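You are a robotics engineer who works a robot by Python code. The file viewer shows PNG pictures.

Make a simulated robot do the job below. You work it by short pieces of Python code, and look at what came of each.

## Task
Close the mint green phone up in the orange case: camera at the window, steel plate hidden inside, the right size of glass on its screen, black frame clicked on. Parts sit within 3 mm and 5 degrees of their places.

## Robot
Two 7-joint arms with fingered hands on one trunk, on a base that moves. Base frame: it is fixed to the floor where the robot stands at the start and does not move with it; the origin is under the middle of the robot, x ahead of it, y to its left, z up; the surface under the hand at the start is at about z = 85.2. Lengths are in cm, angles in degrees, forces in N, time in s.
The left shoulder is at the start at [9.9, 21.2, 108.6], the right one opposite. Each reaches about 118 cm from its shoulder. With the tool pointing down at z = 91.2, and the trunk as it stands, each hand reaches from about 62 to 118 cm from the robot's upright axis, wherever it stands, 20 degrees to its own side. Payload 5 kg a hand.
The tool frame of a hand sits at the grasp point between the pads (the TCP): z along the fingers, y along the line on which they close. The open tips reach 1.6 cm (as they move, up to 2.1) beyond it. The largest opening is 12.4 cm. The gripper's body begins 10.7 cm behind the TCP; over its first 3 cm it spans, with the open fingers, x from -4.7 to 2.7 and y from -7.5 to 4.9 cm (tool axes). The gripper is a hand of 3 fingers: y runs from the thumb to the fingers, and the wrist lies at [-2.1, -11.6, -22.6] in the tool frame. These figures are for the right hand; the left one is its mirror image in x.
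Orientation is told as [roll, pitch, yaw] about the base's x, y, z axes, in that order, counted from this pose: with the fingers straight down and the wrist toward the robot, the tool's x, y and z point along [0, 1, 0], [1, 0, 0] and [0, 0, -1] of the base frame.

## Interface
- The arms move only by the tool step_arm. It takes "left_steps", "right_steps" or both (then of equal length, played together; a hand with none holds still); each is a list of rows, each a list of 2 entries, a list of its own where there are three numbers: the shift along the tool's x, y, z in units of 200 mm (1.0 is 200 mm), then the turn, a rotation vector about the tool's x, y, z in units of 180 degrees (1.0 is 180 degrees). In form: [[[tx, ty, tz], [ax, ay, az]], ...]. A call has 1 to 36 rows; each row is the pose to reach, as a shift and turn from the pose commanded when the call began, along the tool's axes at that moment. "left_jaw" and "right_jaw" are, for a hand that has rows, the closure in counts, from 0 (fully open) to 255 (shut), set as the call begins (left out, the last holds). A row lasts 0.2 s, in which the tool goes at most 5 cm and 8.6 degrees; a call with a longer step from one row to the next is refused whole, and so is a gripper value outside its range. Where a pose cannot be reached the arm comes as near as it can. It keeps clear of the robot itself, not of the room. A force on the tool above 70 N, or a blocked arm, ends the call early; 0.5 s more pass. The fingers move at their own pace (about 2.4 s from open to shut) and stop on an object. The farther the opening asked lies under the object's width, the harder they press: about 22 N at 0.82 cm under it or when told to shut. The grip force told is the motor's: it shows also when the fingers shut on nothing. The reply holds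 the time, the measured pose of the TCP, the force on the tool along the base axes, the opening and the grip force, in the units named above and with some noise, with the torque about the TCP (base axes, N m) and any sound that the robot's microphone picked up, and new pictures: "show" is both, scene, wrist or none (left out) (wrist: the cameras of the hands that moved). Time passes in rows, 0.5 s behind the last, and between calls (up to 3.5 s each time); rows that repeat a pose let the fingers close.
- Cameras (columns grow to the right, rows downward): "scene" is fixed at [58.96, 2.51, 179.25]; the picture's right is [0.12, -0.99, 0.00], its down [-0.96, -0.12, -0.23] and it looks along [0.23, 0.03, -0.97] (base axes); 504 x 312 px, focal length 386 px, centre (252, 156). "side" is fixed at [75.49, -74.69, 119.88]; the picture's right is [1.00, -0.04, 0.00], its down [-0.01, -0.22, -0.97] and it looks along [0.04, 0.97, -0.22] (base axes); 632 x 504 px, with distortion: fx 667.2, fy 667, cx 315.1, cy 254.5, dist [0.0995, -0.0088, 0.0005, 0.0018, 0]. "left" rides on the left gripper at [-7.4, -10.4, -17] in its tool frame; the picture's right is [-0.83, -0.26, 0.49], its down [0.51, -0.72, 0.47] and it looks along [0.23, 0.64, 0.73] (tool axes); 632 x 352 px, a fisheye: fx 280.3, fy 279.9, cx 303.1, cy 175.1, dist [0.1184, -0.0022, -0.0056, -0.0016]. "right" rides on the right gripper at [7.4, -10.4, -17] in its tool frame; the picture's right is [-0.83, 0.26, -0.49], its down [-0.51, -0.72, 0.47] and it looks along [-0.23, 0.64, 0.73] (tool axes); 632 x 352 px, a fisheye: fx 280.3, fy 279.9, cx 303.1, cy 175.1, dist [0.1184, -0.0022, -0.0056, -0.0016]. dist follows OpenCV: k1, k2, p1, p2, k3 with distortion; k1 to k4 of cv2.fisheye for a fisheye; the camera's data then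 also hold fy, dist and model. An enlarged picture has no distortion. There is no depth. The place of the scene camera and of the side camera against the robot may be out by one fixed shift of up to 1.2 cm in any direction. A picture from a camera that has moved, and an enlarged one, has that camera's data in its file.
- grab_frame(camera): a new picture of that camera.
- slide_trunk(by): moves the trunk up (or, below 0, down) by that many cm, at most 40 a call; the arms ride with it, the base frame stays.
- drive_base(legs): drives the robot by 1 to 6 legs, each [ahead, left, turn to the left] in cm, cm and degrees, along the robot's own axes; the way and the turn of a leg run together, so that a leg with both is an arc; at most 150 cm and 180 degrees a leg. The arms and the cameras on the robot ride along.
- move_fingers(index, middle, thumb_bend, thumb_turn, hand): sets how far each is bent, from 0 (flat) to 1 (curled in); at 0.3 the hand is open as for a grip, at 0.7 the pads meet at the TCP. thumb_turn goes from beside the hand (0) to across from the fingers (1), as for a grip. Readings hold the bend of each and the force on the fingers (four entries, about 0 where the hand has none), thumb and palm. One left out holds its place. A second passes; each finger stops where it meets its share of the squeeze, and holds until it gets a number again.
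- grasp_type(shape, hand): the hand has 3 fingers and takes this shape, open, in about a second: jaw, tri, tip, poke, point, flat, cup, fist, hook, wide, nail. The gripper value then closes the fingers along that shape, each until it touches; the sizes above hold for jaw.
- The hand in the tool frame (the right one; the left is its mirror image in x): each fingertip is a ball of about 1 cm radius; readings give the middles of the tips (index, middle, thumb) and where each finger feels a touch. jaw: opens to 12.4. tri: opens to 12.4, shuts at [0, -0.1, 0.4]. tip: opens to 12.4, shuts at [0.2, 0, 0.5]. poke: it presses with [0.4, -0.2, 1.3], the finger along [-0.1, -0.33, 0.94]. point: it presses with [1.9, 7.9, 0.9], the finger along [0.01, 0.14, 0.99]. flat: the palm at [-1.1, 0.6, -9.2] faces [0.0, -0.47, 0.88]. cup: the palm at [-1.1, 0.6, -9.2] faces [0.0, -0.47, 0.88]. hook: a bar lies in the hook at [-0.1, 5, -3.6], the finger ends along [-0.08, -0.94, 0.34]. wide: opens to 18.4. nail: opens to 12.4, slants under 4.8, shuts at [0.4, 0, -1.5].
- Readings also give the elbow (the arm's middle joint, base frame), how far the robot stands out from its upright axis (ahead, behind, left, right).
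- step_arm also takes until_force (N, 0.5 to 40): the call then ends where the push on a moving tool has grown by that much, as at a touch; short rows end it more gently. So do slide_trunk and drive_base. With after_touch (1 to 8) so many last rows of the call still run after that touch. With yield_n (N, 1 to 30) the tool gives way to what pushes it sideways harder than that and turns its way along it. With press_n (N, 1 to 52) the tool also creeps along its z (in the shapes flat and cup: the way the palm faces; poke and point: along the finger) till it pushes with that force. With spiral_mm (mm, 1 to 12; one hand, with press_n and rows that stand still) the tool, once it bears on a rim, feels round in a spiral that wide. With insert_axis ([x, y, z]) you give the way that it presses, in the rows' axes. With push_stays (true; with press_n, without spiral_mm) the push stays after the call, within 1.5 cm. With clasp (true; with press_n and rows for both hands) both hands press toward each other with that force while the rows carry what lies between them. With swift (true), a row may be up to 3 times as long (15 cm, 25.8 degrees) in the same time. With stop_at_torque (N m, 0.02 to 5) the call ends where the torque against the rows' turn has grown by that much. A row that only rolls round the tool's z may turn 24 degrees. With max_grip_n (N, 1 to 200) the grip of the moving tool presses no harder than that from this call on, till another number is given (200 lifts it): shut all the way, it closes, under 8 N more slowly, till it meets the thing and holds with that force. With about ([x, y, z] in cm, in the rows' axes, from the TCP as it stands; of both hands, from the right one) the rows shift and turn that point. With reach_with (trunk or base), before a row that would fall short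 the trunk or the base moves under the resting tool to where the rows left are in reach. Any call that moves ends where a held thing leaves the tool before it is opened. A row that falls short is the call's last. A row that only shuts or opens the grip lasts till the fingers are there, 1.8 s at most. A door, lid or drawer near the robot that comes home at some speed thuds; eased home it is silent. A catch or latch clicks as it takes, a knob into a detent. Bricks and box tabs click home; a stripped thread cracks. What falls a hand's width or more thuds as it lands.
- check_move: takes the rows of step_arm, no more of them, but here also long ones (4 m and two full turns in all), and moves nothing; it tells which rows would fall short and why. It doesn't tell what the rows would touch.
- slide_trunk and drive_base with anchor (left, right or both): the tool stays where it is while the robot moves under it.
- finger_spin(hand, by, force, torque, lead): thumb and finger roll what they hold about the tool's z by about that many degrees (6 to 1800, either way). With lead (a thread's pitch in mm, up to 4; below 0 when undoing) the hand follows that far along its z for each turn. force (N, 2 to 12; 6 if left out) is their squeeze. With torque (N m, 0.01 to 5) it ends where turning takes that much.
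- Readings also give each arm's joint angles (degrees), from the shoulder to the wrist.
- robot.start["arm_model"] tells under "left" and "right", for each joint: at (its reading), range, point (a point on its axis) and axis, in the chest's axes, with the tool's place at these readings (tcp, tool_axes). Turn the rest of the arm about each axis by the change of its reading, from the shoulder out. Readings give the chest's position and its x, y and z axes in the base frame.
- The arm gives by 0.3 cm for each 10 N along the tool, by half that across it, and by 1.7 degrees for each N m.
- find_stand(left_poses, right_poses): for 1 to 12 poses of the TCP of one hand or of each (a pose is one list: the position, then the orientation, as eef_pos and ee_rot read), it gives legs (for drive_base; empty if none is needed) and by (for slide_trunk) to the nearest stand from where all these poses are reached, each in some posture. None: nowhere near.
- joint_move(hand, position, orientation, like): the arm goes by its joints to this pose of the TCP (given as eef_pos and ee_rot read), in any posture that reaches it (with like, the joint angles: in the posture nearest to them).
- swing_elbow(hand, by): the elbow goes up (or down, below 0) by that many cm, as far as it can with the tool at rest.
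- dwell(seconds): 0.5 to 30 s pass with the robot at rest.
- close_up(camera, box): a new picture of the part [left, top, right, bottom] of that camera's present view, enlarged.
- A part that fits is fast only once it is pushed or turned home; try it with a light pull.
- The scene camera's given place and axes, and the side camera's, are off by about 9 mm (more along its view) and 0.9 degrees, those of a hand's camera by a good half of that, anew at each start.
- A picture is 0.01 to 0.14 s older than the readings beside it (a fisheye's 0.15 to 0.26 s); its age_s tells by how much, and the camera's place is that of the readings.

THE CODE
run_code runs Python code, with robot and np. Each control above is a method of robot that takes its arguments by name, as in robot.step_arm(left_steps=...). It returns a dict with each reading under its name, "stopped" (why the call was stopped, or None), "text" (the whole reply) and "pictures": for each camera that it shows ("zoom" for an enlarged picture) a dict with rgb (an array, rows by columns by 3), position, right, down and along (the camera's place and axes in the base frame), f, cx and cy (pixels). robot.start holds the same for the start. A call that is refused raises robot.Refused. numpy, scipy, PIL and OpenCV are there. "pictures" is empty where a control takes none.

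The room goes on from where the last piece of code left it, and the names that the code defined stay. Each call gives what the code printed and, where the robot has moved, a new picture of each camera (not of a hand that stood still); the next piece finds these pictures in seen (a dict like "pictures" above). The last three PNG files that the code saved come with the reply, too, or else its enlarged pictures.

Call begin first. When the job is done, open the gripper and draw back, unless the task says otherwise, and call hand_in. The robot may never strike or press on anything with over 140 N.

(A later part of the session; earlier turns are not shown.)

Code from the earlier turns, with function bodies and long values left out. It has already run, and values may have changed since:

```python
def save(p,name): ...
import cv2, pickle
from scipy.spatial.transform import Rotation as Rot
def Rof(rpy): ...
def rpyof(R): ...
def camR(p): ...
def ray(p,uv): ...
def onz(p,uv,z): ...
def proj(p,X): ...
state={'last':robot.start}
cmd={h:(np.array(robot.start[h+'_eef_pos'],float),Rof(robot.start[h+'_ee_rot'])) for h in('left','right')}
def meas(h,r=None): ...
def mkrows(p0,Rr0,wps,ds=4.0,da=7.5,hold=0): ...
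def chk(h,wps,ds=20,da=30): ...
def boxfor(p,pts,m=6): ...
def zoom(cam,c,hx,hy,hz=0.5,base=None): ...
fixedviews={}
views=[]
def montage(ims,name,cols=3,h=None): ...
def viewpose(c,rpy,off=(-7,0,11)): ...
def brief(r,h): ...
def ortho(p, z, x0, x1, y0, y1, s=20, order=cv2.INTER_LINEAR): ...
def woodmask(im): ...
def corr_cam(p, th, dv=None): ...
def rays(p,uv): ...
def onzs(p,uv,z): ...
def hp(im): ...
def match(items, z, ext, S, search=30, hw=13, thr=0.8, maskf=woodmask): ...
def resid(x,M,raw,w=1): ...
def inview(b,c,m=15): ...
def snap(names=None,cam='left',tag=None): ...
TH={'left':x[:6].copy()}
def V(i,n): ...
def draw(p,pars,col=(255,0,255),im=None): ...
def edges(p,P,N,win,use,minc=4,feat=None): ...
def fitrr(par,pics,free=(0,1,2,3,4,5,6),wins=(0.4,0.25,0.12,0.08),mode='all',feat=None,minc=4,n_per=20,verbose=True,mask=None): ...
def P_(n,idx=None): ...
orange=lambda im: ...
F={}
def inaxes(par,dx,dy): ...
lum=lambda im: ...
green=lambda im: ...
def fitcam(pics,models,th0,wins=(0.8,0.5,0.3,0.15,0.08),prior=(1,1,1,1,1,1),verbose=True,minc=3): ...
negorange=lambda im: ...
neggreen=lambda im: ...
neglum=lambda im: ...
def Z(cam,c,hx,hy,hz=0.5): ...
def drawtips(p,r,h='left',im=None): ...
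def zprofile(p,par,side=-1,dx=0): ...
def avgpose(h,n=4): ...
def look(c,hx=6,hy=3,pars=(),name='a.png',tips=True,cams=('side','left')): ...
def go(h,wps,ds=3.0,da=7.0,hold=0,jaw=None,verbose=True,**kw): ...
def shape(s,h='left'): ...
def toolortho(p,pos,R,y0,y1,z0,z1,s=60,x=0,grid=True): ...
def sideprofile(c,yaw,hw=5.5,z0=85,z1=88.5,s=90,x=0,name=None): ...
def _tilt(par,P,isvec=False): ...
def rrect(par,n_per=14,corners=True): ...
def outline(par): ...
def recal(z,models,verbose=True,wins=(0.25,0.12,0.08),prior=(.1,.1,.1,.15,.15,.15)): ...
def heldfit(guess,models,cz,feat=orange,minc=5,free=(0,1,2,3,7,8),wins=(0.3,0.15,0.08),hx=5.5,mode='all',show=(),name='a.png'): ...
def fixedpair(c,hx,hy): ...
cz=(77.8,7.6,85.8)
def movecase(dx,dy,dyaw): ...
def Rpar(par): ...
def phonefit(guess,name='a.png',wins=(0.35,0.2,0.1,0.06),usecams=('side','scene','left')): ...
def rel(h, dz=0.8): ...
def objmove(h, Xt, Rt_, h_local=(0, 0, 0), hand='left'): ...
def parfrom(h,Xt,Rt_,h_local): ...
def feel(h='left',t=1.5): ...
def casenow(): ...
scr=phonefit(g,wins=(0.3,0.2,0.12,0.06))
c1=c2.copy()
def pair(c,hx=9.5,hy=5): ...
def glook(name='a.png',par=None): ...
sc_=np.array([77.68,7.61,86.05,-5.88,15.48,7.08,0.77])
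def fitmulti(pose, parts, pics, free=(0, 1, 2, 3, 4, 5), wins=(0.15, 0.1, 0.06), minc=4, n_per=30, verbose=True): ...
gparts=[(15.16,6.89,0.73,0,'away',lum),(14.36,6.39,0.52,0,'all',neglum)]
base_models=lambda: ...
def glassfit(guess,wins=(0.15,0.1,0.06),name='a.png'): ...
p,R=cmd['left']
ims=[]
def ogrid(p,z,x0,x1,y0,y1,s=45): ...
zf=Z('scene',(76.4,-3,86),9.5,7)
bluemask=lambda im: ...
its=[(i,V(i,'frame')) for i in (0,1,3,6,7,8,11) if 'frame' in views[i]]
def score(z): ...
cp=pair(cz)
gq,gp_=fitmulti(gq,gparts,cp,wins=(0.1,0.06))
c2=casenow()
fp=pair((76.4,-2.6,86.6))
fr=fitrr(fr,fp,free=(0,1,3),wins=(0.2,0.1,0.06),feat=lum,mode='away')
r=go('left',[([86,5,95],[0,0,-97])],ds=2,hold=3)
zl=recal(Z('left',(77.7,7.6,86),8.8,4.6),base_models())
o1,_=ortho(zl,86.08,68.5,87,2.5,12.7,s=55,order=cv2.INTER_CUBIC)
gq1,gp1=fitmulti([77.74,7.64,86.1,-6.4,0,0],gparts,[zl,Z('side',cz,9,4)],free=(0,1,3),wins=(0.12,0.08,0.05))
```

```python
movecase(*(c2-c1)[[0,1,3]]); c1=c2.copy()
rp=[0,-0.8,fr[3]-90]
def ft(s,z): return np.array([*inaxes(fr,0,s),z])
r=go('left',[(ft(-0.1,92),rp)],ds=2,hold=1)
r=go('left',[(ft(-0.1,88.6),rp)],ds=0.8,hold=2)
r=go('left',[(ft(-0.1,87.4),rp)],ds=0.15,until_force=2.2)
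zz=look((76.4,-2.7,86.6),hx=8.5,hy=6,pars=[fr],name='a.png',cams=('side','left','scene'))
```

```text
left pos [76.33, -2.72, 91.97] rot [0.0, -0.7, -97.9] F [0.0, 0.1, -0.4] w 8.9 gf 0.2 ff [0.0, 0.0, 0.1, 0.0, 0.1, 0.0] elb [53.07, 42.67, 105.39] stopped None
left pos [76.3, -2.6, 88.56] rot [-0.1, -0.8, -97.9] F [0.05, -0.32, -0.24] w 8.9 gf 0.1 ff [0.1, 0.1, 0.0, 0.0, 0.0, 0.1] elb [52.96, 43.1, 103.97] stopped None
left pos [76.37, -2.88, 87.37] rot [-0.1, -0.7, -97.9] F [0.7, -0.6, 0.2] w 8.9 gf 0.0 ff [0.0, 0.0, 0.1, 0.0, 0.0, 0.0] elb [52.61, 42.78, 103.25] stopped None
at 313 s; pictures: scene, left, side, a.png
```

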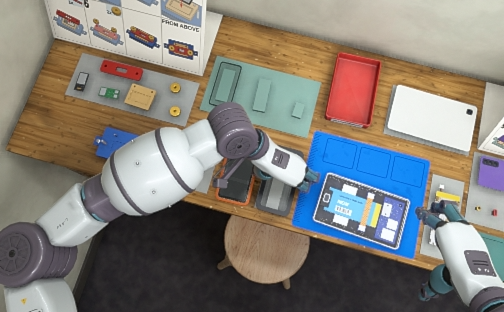

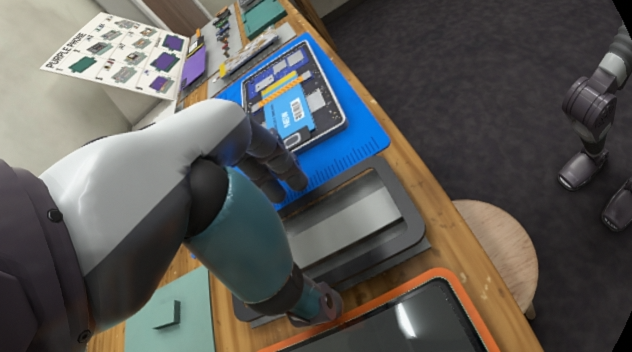

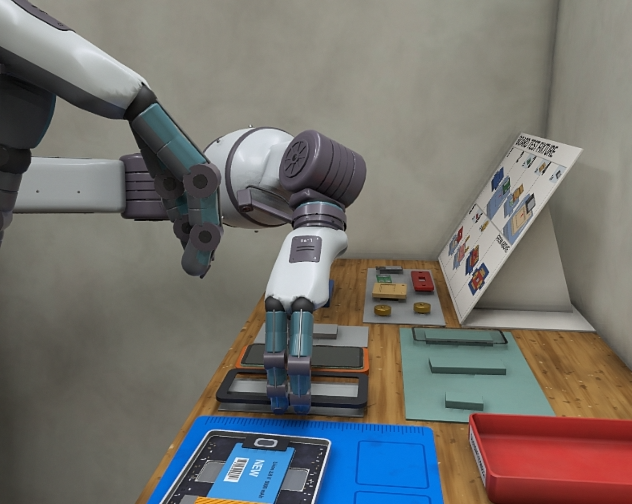

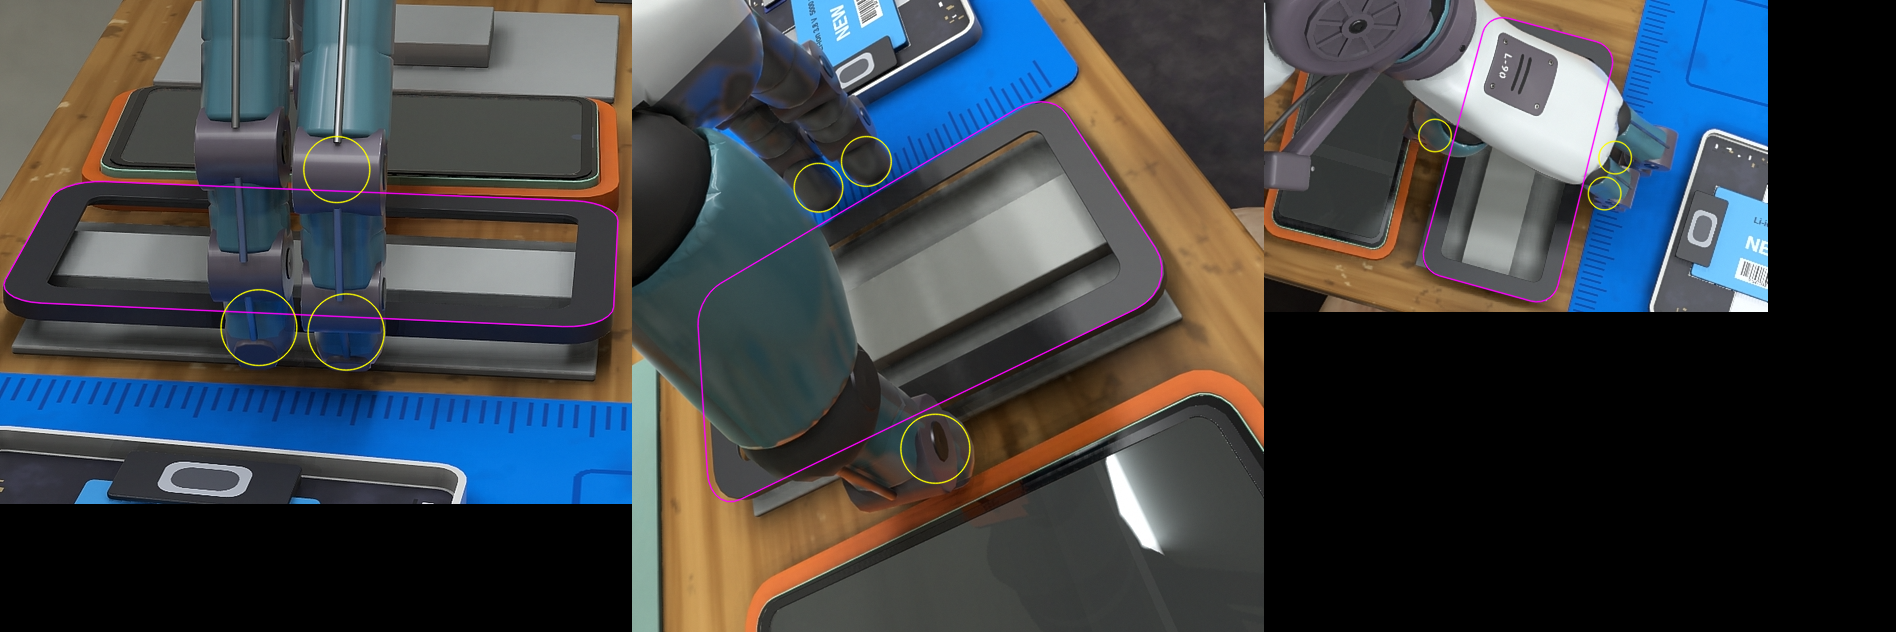

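```python
r=go('left',[(ft(-0.35,87.25),rp),(ft(-0.8,87.05),rp)],ds=0.08,hold=2)
fp=pair((76.4,-3.1,86.6)); g=fr.copy(); g[:2]=inaxes(fr,0,-0.5)
fr2=fitrr(g,fp,free=(0,1,3),wins=(0.35,0.2,0.1,0.06),feat=lum,mode='away')
s_new=(Rpar(fr).T@(fr2[:3]-fr[:3]))[1]; print('frame moved',s_new)
assert -0.75<s_new<-0.3
r=go('left',[(ft(s_new-0.08,87.05),rp),(ft(s_new-0.08,86.88),rp)],ds=0.08,hold=3)
zz=look((76.4,-3.2,86.6),hx=8.5,hy=6,pars=[fr2],name='a.png',cams=('side','left','scene'))
```

```text
left pos [76.4, -3.61, 87.07] rot [0.0, -0.7, -98.0] F [0.26, 0.08, -0.46] w 8.9 gf 0.1 ff [0.1, 0.0, 0.0, 0.1, 0.0, 0.0] elb [52.76, 42.61, 103.25] stopped None
[76.32, -3.29, 86.66, -7.93, 16.78, 8.37, 1.33] n 47 med res mm 0.044
frame moved -0.5535197930674343
left pos [76.31, -3.45, 86.92] rot [0.0, -0.8, -98.0] F [0.01, 0.05, -0.18] w 8.9 gf 0.0 ff [0.0, 0.0, 0.1, 0.1, 0.1, 0.0] elb [52.69, 42.71, 103.39] stopped None
at 318 s; pictures: scene, left, side, a.png
```

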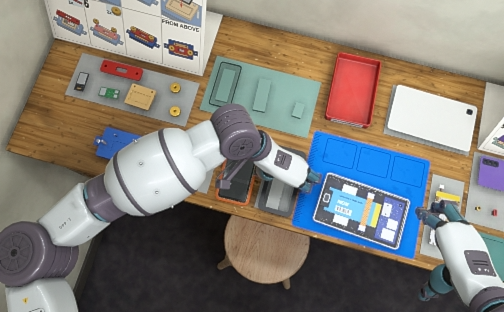

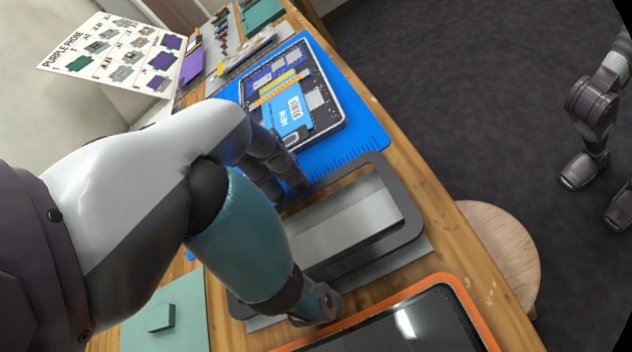

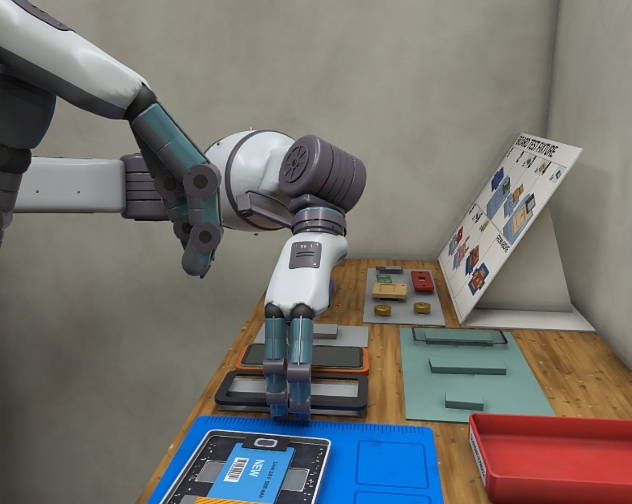

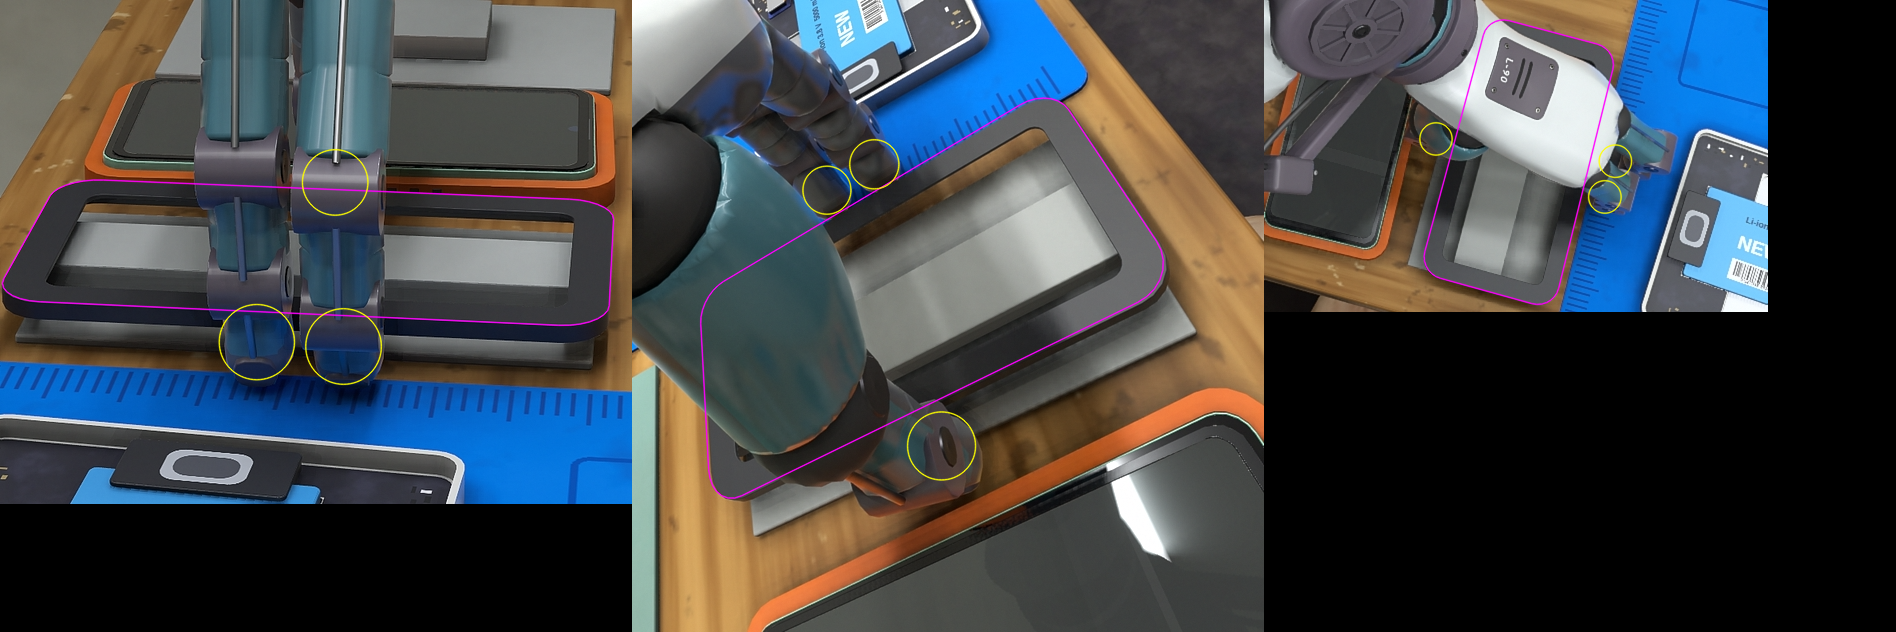

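```python
r=go('left',[cmd['left']],hold=9,jaw=105,max_grip_n=6); print(r['left_fingertips'],r['left_force'])
p,R=cmd['left']
r=go('left',[(p+[0,0,0.55],R)],ds=0.15,hold=3)
for i in range(2):
    r=robot.dwell(seconds=3); state['last']=r; brief(r,'left')
zz=look((76.4,-3.2,86.9),hx=8.5,hy=6,pars=[fr2+[0,0,0.5,0,0,0,0]],name='a.png',cams=('side','left','scene'),tips=False)
```

```text
left pos [76.31, -3.45, 86.92] rot [0.0, -0.8, -97.9] F [-0.09, 0.0, 0.05] w 7.85 gf 5.9 ff [4.0, 2.1, 0.0, 0.0, 6.1, 0.0] elb [52.69, 42.71, 103.39] stopped None
   > left_touch: [[-0.91, 4.18, 0.49], [1.52, 4.23, 0.52], [0.05, -4.3, 0.3]]
[[-0.86, 4.91, 0.57], [1.5, 5.03, 0.51], [-0.04, -5.08, 0.27]] [0.5, -0.3, 1.0]
left pos [76.17, -3.34, 87.3] rot [0.0, -0.7, -97.9] F [0.24, 0.09, -0.21] w 7.84 gf 6.1 ff [4.1, 2.0, 0.0, 0.1, 6.2, 0.0] elb [52.88, 42.59, 103.62] stopped None
   > left_touch: [[-0.9, 4.28, 0.47], [1.49, 4.18, 0.53], [0.06, -4.23, 0.18]]
left pos [76.17, -3.34, 87.29] rot [0.0, -0.7, -97.9] F [0.07, 0.0, -0.14] w 7.84 gf 5.6 ff [4.2, 2.0, 0.0, 0.0, 6.1, 0.0] elb [52.88, 42.59, 103.62] stopped None
   > left_touch: [[-0.91, 4.2, 0.5], [1.48, 4.16, 0.49], [0.0, -4.25, 0.26]]
left pos [76.17, -3.34, 87.29] rot [0.0, -0.7, -97.9] F [-0.03, 0.1, -0.16] w 7.84 gf 6.4 ff [4.2, 2.0, 0.0, 0.0, 6.2, 0.1] elb [52.88, 42.59, 103.62] stopped None
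   > left_touch: [[-0.94, 4.2, 0.59], [1.55, 4.23, 0.49], [-0.01, -4.17, 0.29]]
at 328 s; pictures: scene, left, side, a.png
```

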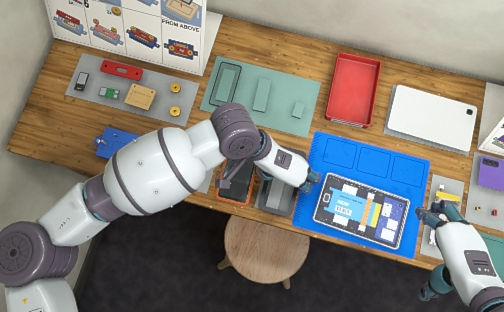

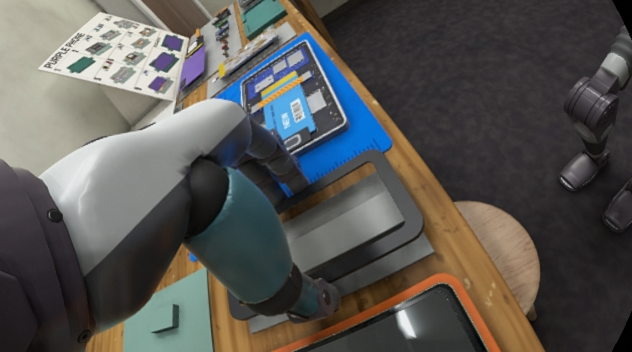

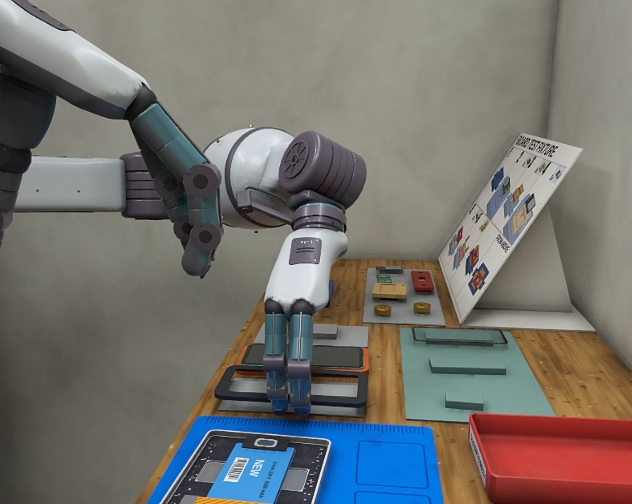

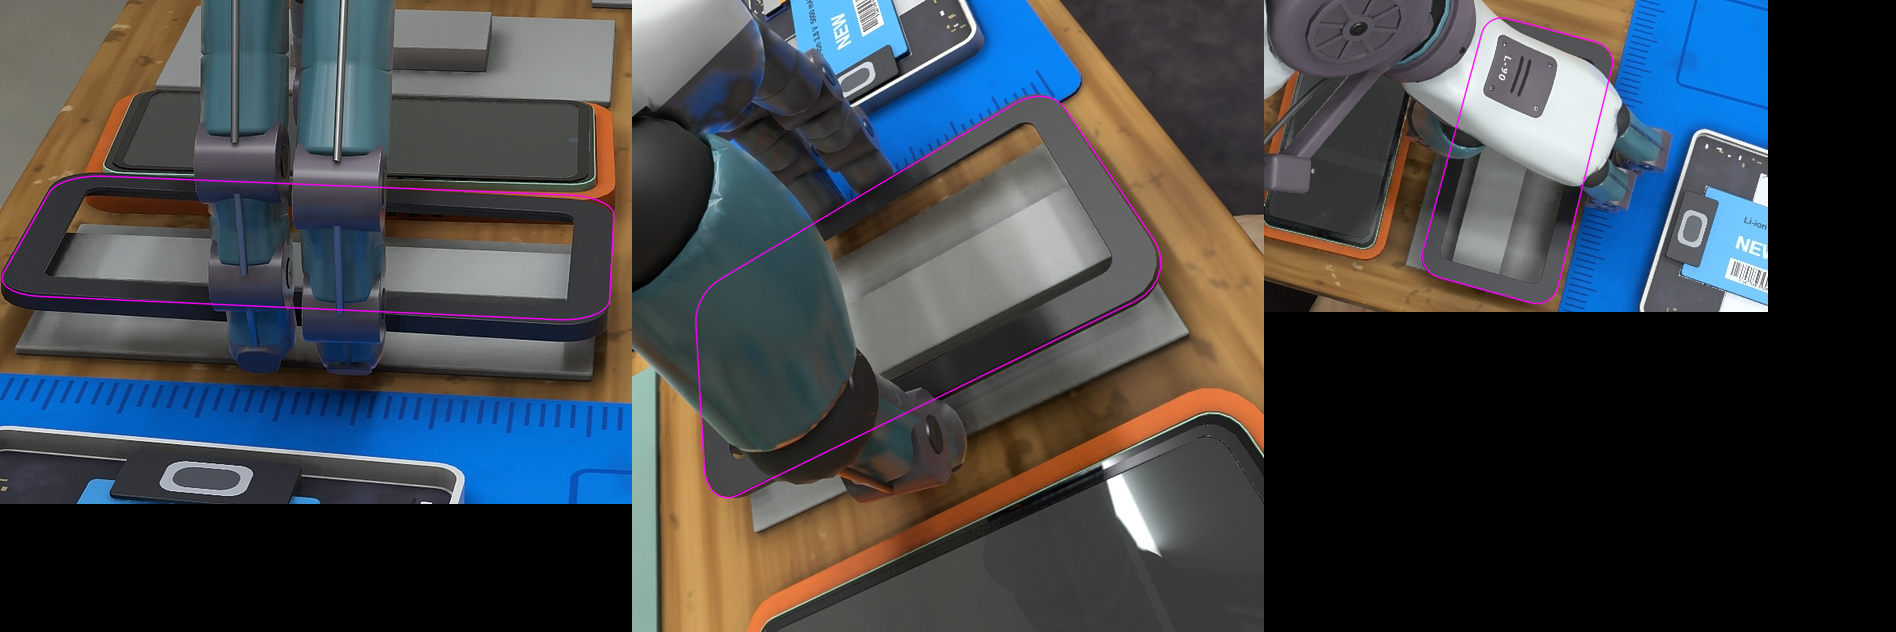

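```python
p,R=cmd['left']
r=go('left',[([p[0],p[1],92],R)],ds=0.7)
t=chk('left',[([p[0],p[1],93],[0,-36,rp[2]])])['text'].split('\n')[0]; print(t)
if t.startswith('every'):
    r=go('left',[([p[0],p[1],93],[0,-36,rp[2]])],da=3,hold=2)
    z=Z('side',(p[0],p[1],92.5),9,3,2.5); save(np.clip(z['rgb'].astype(float)**0.6*10.5,0,255),'a.png')
```

```text
left pos [76.28, -3.33, 92.02] rot [0.0, -0.8, -97.9] F [-0.7, 0.2, -0.2] w 7.84 gf 5.8 ff [4.1, 2.0, 0.0, 0.0, 6.1, 0.0] elb [53.35, 42.6, 105.62] stopped None
   > left_touch: [[-0.92, 4.23, 0.6], [1.54, 4.24, 0.56], [0.01, -4.21, 0.35]]
every row is in reach
left pos [76.27, -3.19, 92.99] rot [0.3, -36.2, -97.8] F [-0.68, 0.16, -0.13] w 7.83 gf 5.9 ff [4.0, 2.2, 0.0, 0.0, 6.2, 0.0] elb [48.66, 46.48, 93.79] stopped None
   > left_touch: [[-0.8, 4.1, 0.48], [1.51, 4.19, 0.42], [-0.04, -4.2, 0.24]]
at 333 s; pictures: scene, left, side, a.png
```

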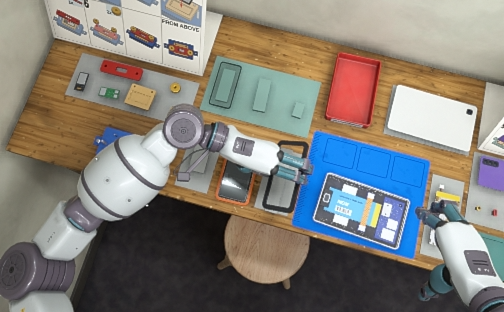

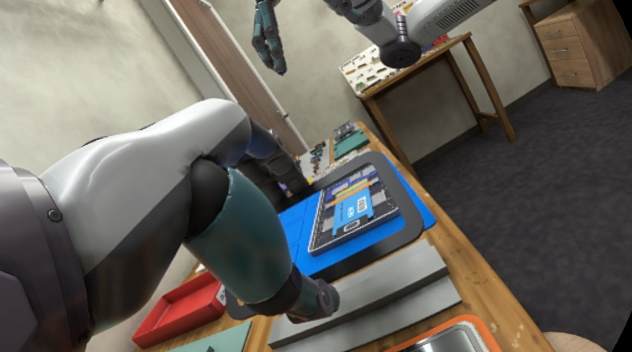

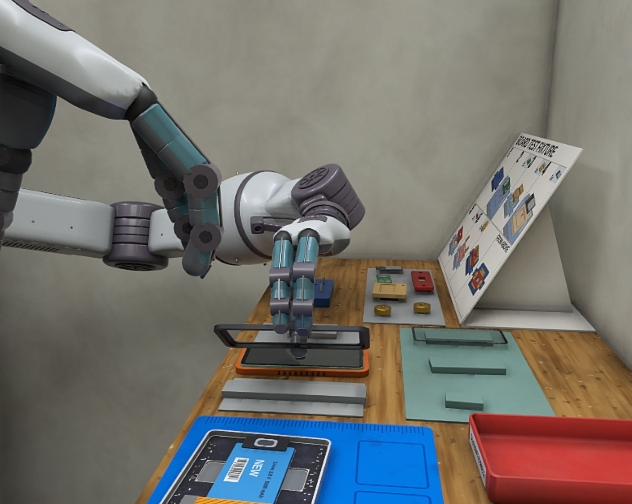

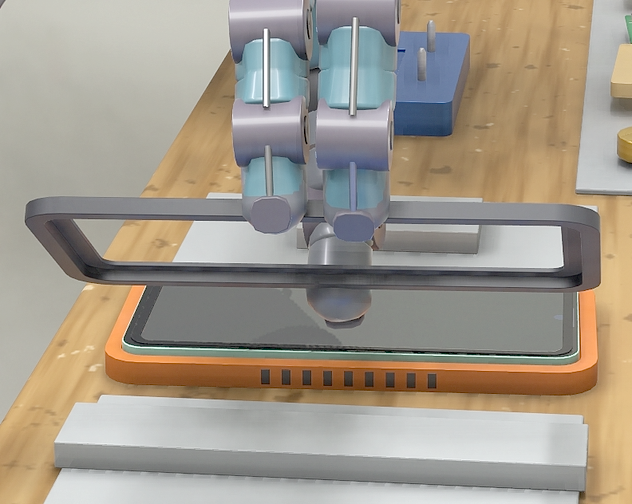

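```python
r=go('left',[([p[0],p[1],93],rp)],da=3)
co=F['case_out']; print(co)
off=Rpar(fr2).T@(p-fr2[:3]); print(off)
rp2=[0,-0.8,rp[2]+co[3]-fr2[3]]
tx,ty=inaxes(co,off[0],off[1])
r=go('left',[([p[0],p[1],89.5],rp),([tx,ty,89.5],rp2)],ds=0.8)
r=go('left',[([tx,ty,87.4],rp2)],ds=0.3,hold=3)
fparts=[(16.78,8.37,1.33,0,'away',None),(14.42,6.28,0.53,0,'facing',None),(16.78,8.37,1.33,0,'facing',neglum),(16.78,8.37,1.33,-0.48,'facing',lum)]
def framefit(guess,wins=(0.2,0.12,0.06),name='a.png',free=(0,1,2,3,4,5)):
    zs=Z('side',(77.7,7.6,86.3),9,3,1.2); zc=Z('scene',(77.7,7.6,86.4),9.3,5,0.5)
    zl=Z('left',(75,6.5,86.5),7,6)
    q,pars=fitmulti(guess,fparts,[zs,zc],wins=wins,free=free)
    d=Rpar(co).T@(q[:3]-co[:3]); print('frame rel. to case',d,'yaw',round(q[3]-co[3],2))
    montage([zs,zc,zl,draw(zs,pars[:2]+[co]),draw(zc,pars[:2]),draw(zl,pars[:2]+[co])],name); return q,pars,(zs,zc,zl)
fq,fp_,pics=framefit([co[0],co[1],87.15,co[3],0,0],wins=(0.3,0.2,0.12,0.06))
```

```text
left pos [76.36, -3.49, 93.0] rot [0.0, -0.6, -97.7] F [0.7, 0.4, 0.7] w 7.83 gf 5.7 ff [3.8, 2.2, 0.1, 0.1, 6.3, 0.0] elb [53.27, 42.58, 106.33] stopped None
   > left_touch: [[-0.82, 4.23, 0.53], [1.5, 4.19, 0.39], [-0.01, -4.15, 0.24]]
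[77.7   7.6  85.8  -5.89 16.78  8.39  1.35]
[ 0.01 -0.08  0.77]
left pos [77.6, 7.65, 89.61] rot [0.2, -1.0, -95.9] F [0.0, 0.6, 0.4] w 7.79 gf 5.9 ff [3.9, 2.3, 0.0, 0.0, 6.2, 0.0] elb [49.09, 49.06, 104.43] stopped None
   > left_touch: [[-0.91, 4.18, 0.5], [1.46, 4.14, 0.43], [0.0, -4.31, 0.29]]
left pos [77.59, 7.63, 87.41] rot [0.1, -0.9, -95.9] F [0.08, -0.5, -0.23] w 7.76 gf 6.0 ff [4.3, 1.9, 0.0, 0.0, 6.2, 0.1] elb [48.89, 49.26, 103.4] stopped None
   > left_touch: [[-0.84, 4.17, 0.48], [1.49, 4.21, 0.43], [-0.18, -4.16, 0.3]]
[77.61, 7.63, 87.14, -5.11, 0.08, -0.89] n 288 med mm 0.151
frame rel. to case [-0.1   0.01  1.35] yaw 0.78
at 342 s; pictures: scene, left, side, a.png
```

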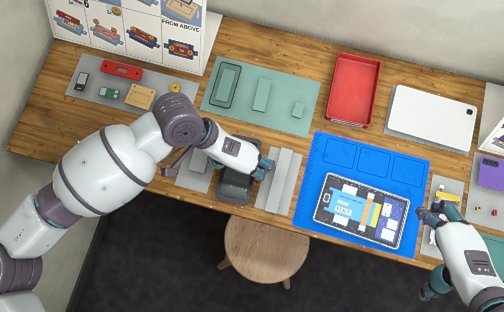

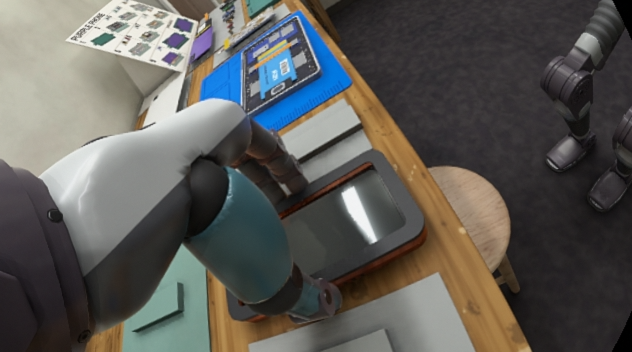

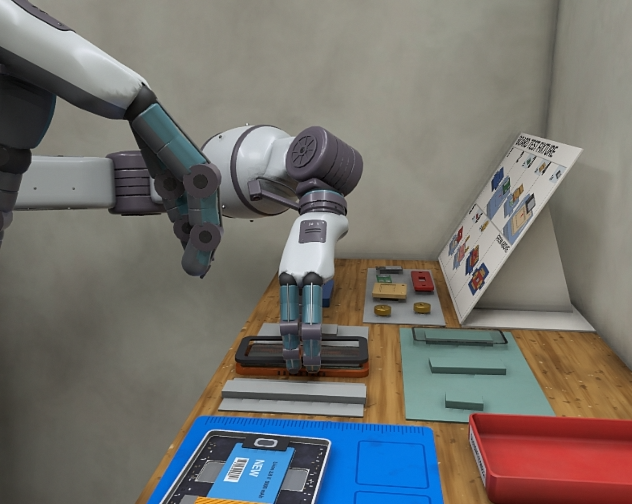

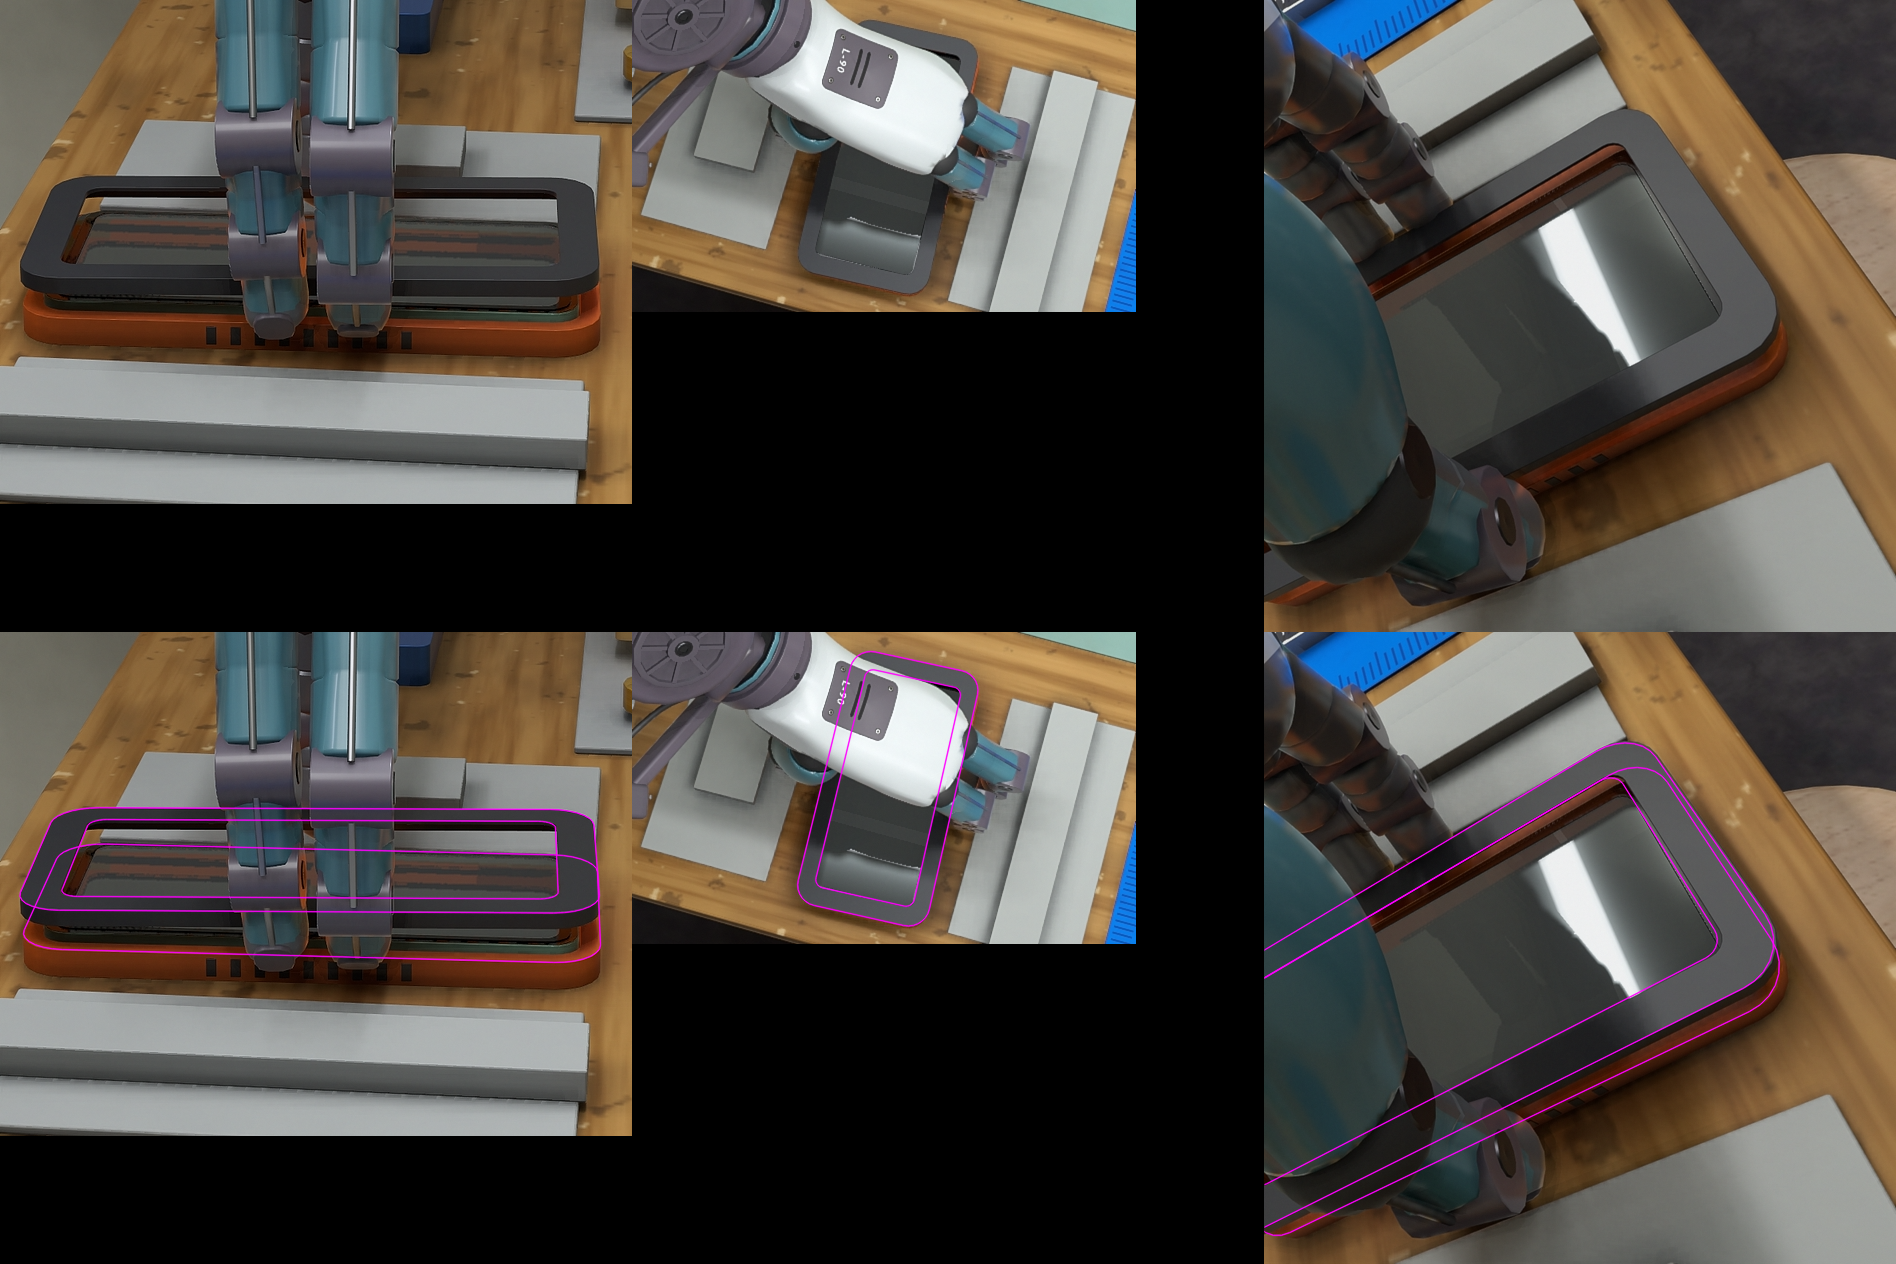

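```python
q0,_=fitmulti([76.42,-2.47,86.66,-8.12,0,0],fparts,[corr_cam(fixedviews[c,'frame'],TH[c]) for c in('scene','side')],wins=(0.12,0.06))
Xg=np.array([77.69,7.605,86.8]); Rg=Rpar(co)
p,R=objmove(fp_[0],Xg,Rg); print(p,rpyof(R))
r=go('left',[(p,R)],ds=0.12,da=0.4,hold=3)
fq,fp_,pics=framefit([*Xg,co[3],0,0],wins=(0.2,0.12,0.06))
```

```text
[76.42, -2.48, 86.65, -8.17, 0.14, -0.07] n 343 med mm 0.087
[77.79  7.5  87.06] [ -0.89  -0.89 -96.64]
left pos [77.6, 7.51, 87.01] rot [-0.9, -1.0, -96.3] F [0.14, 0.04, -0.05] w 7.75 gf 6.0 ff [4.2, 2.2, 0.0, 0.1, 6.6, 0.0] elb [48.79, 48.92, 103.19] stopped None
   > left_touch: [[-0.86, 4.21, 0.54], [1.53, 4.24, 0.37], [0.01, -4.24, 0.31]]
[77.68, 7.6, 86.8, -6.1, -0.16, 0.04] n 293 med mm 0.147
frame rel. to case [-0.02 -0.01  1.  ] yaw -0.21
at 343 s; pictures: scene, left, side, a.png
```

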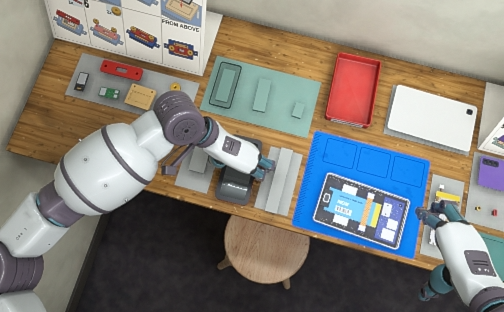

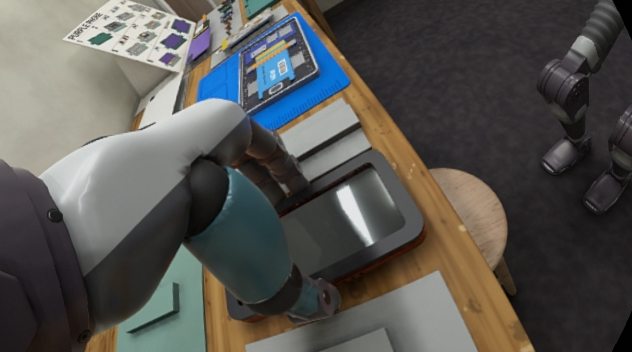

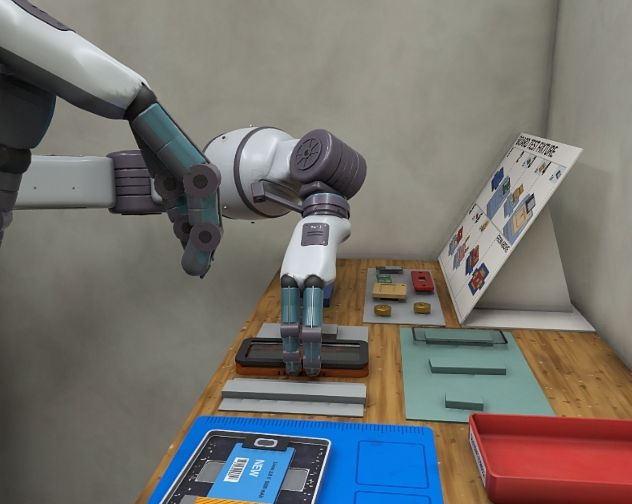

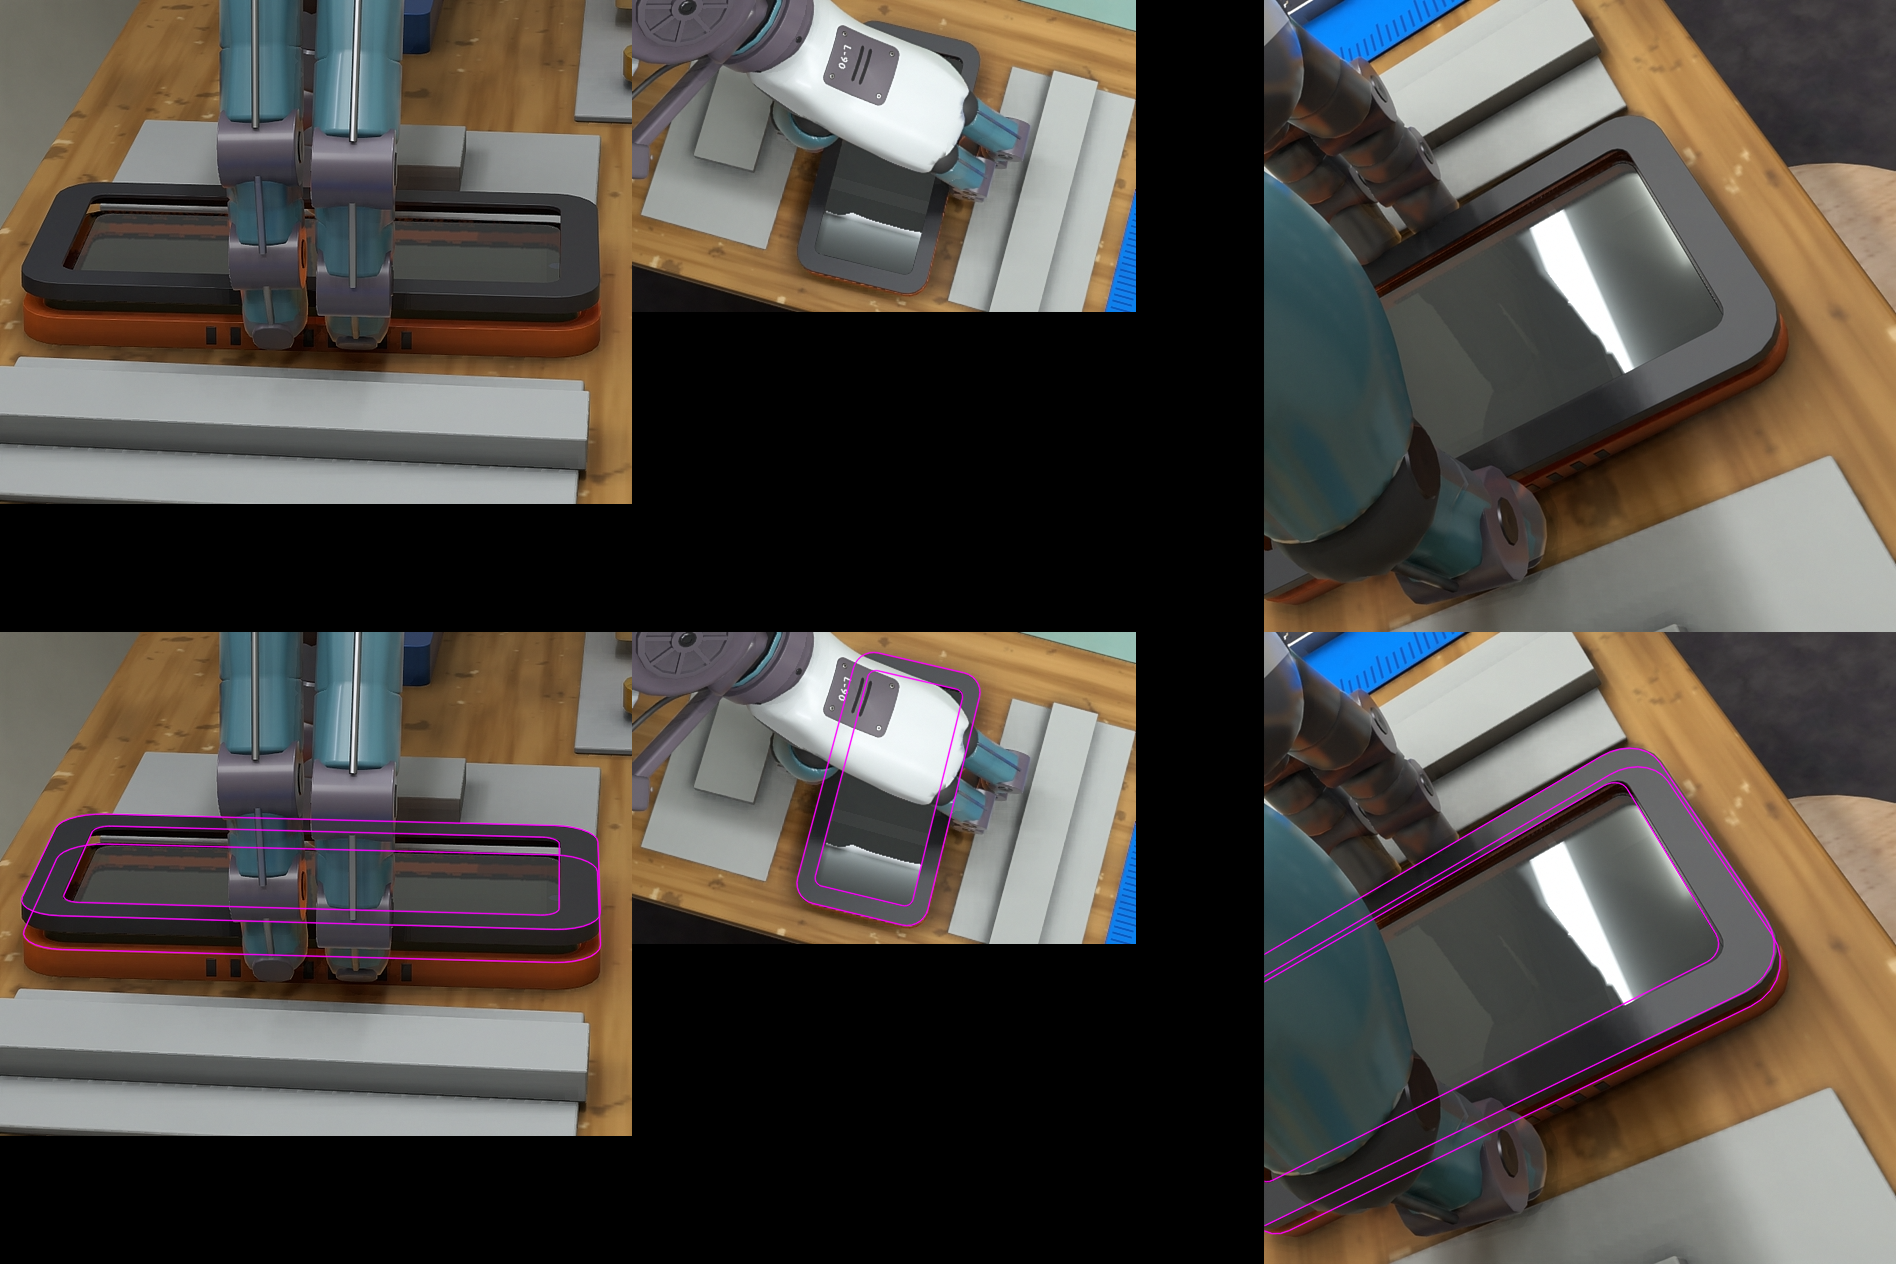

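```python
p,R=cmd['left']; R=Rot.from_euler('z',0.12,degrees=True).as_matrix()@R
r=go('left',[(p+[0.01,0,-0.15],R)],ds=0.08,hold=1)
r=go('left',[(p+[0.01,0,-0.6],R)],ds=0.04,until_force=2.5); print(cmd['left'][0]); feel()
fq,fp_,pics=framefit([*Xg[:2],86.8-(p[2]-cmd['left'][0][2]),co[3],0,0],wins=(0.2,0.12,0.06))
```

```text
left pos [77.72, 7.63, 86.97] rot [-0.9, -1.0, -96.3] F [0.0, -0.6, 0.7] w 7.75 gf 6.3 ff [4.2, 2.3, 0.1, 0.0, 6.5, 0.0] elb [49.27, 49.09, 103.09] stopped None
   > left_touch: [[-0.81, 4.22, 0.49], [1.45, 4.24, 0.36], [0.09, -4.15, 0.3]]
left pos [77.69, 7.48, 86.68] rot [-0.9, -1.0, -96.3] F [1.0, 0.0, 0.8] w 7.73 gf 6.4 ff [4.0, 2.4, 0.0, 0.0, 6.3, 0.0] elb [49.35, 48.95, 103.02] stopped stopped in row 11 (left hand): the force on the tool changed by as much as was asked; the commanded pose now lies on the row's line, as far along as the tool got
   > left_touch: [[-0.93, 4.06, 0.37], [1.5, 4.22, 0.37], [0.15, -4.17, 0.35]]
[77.8   7.5  86.68]
F [-0.05, 0.24, 1.12] M [0.06, 0.0, -0.02] [77.71, 7.48, 86.68] [[-0.79, 4.2, 0.41], [1.5, 4.19, 0.38], [0.0, -4.21, 0.22]]
[77.71, 7.57, 86.55, -6.41, 0.16, -0.07] n 318 med mm 0.166
frame rel. to case [ 0.01 -0.04  0.75] yaw -0.52
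at 348 s; pictures: scene, side, a.png
```

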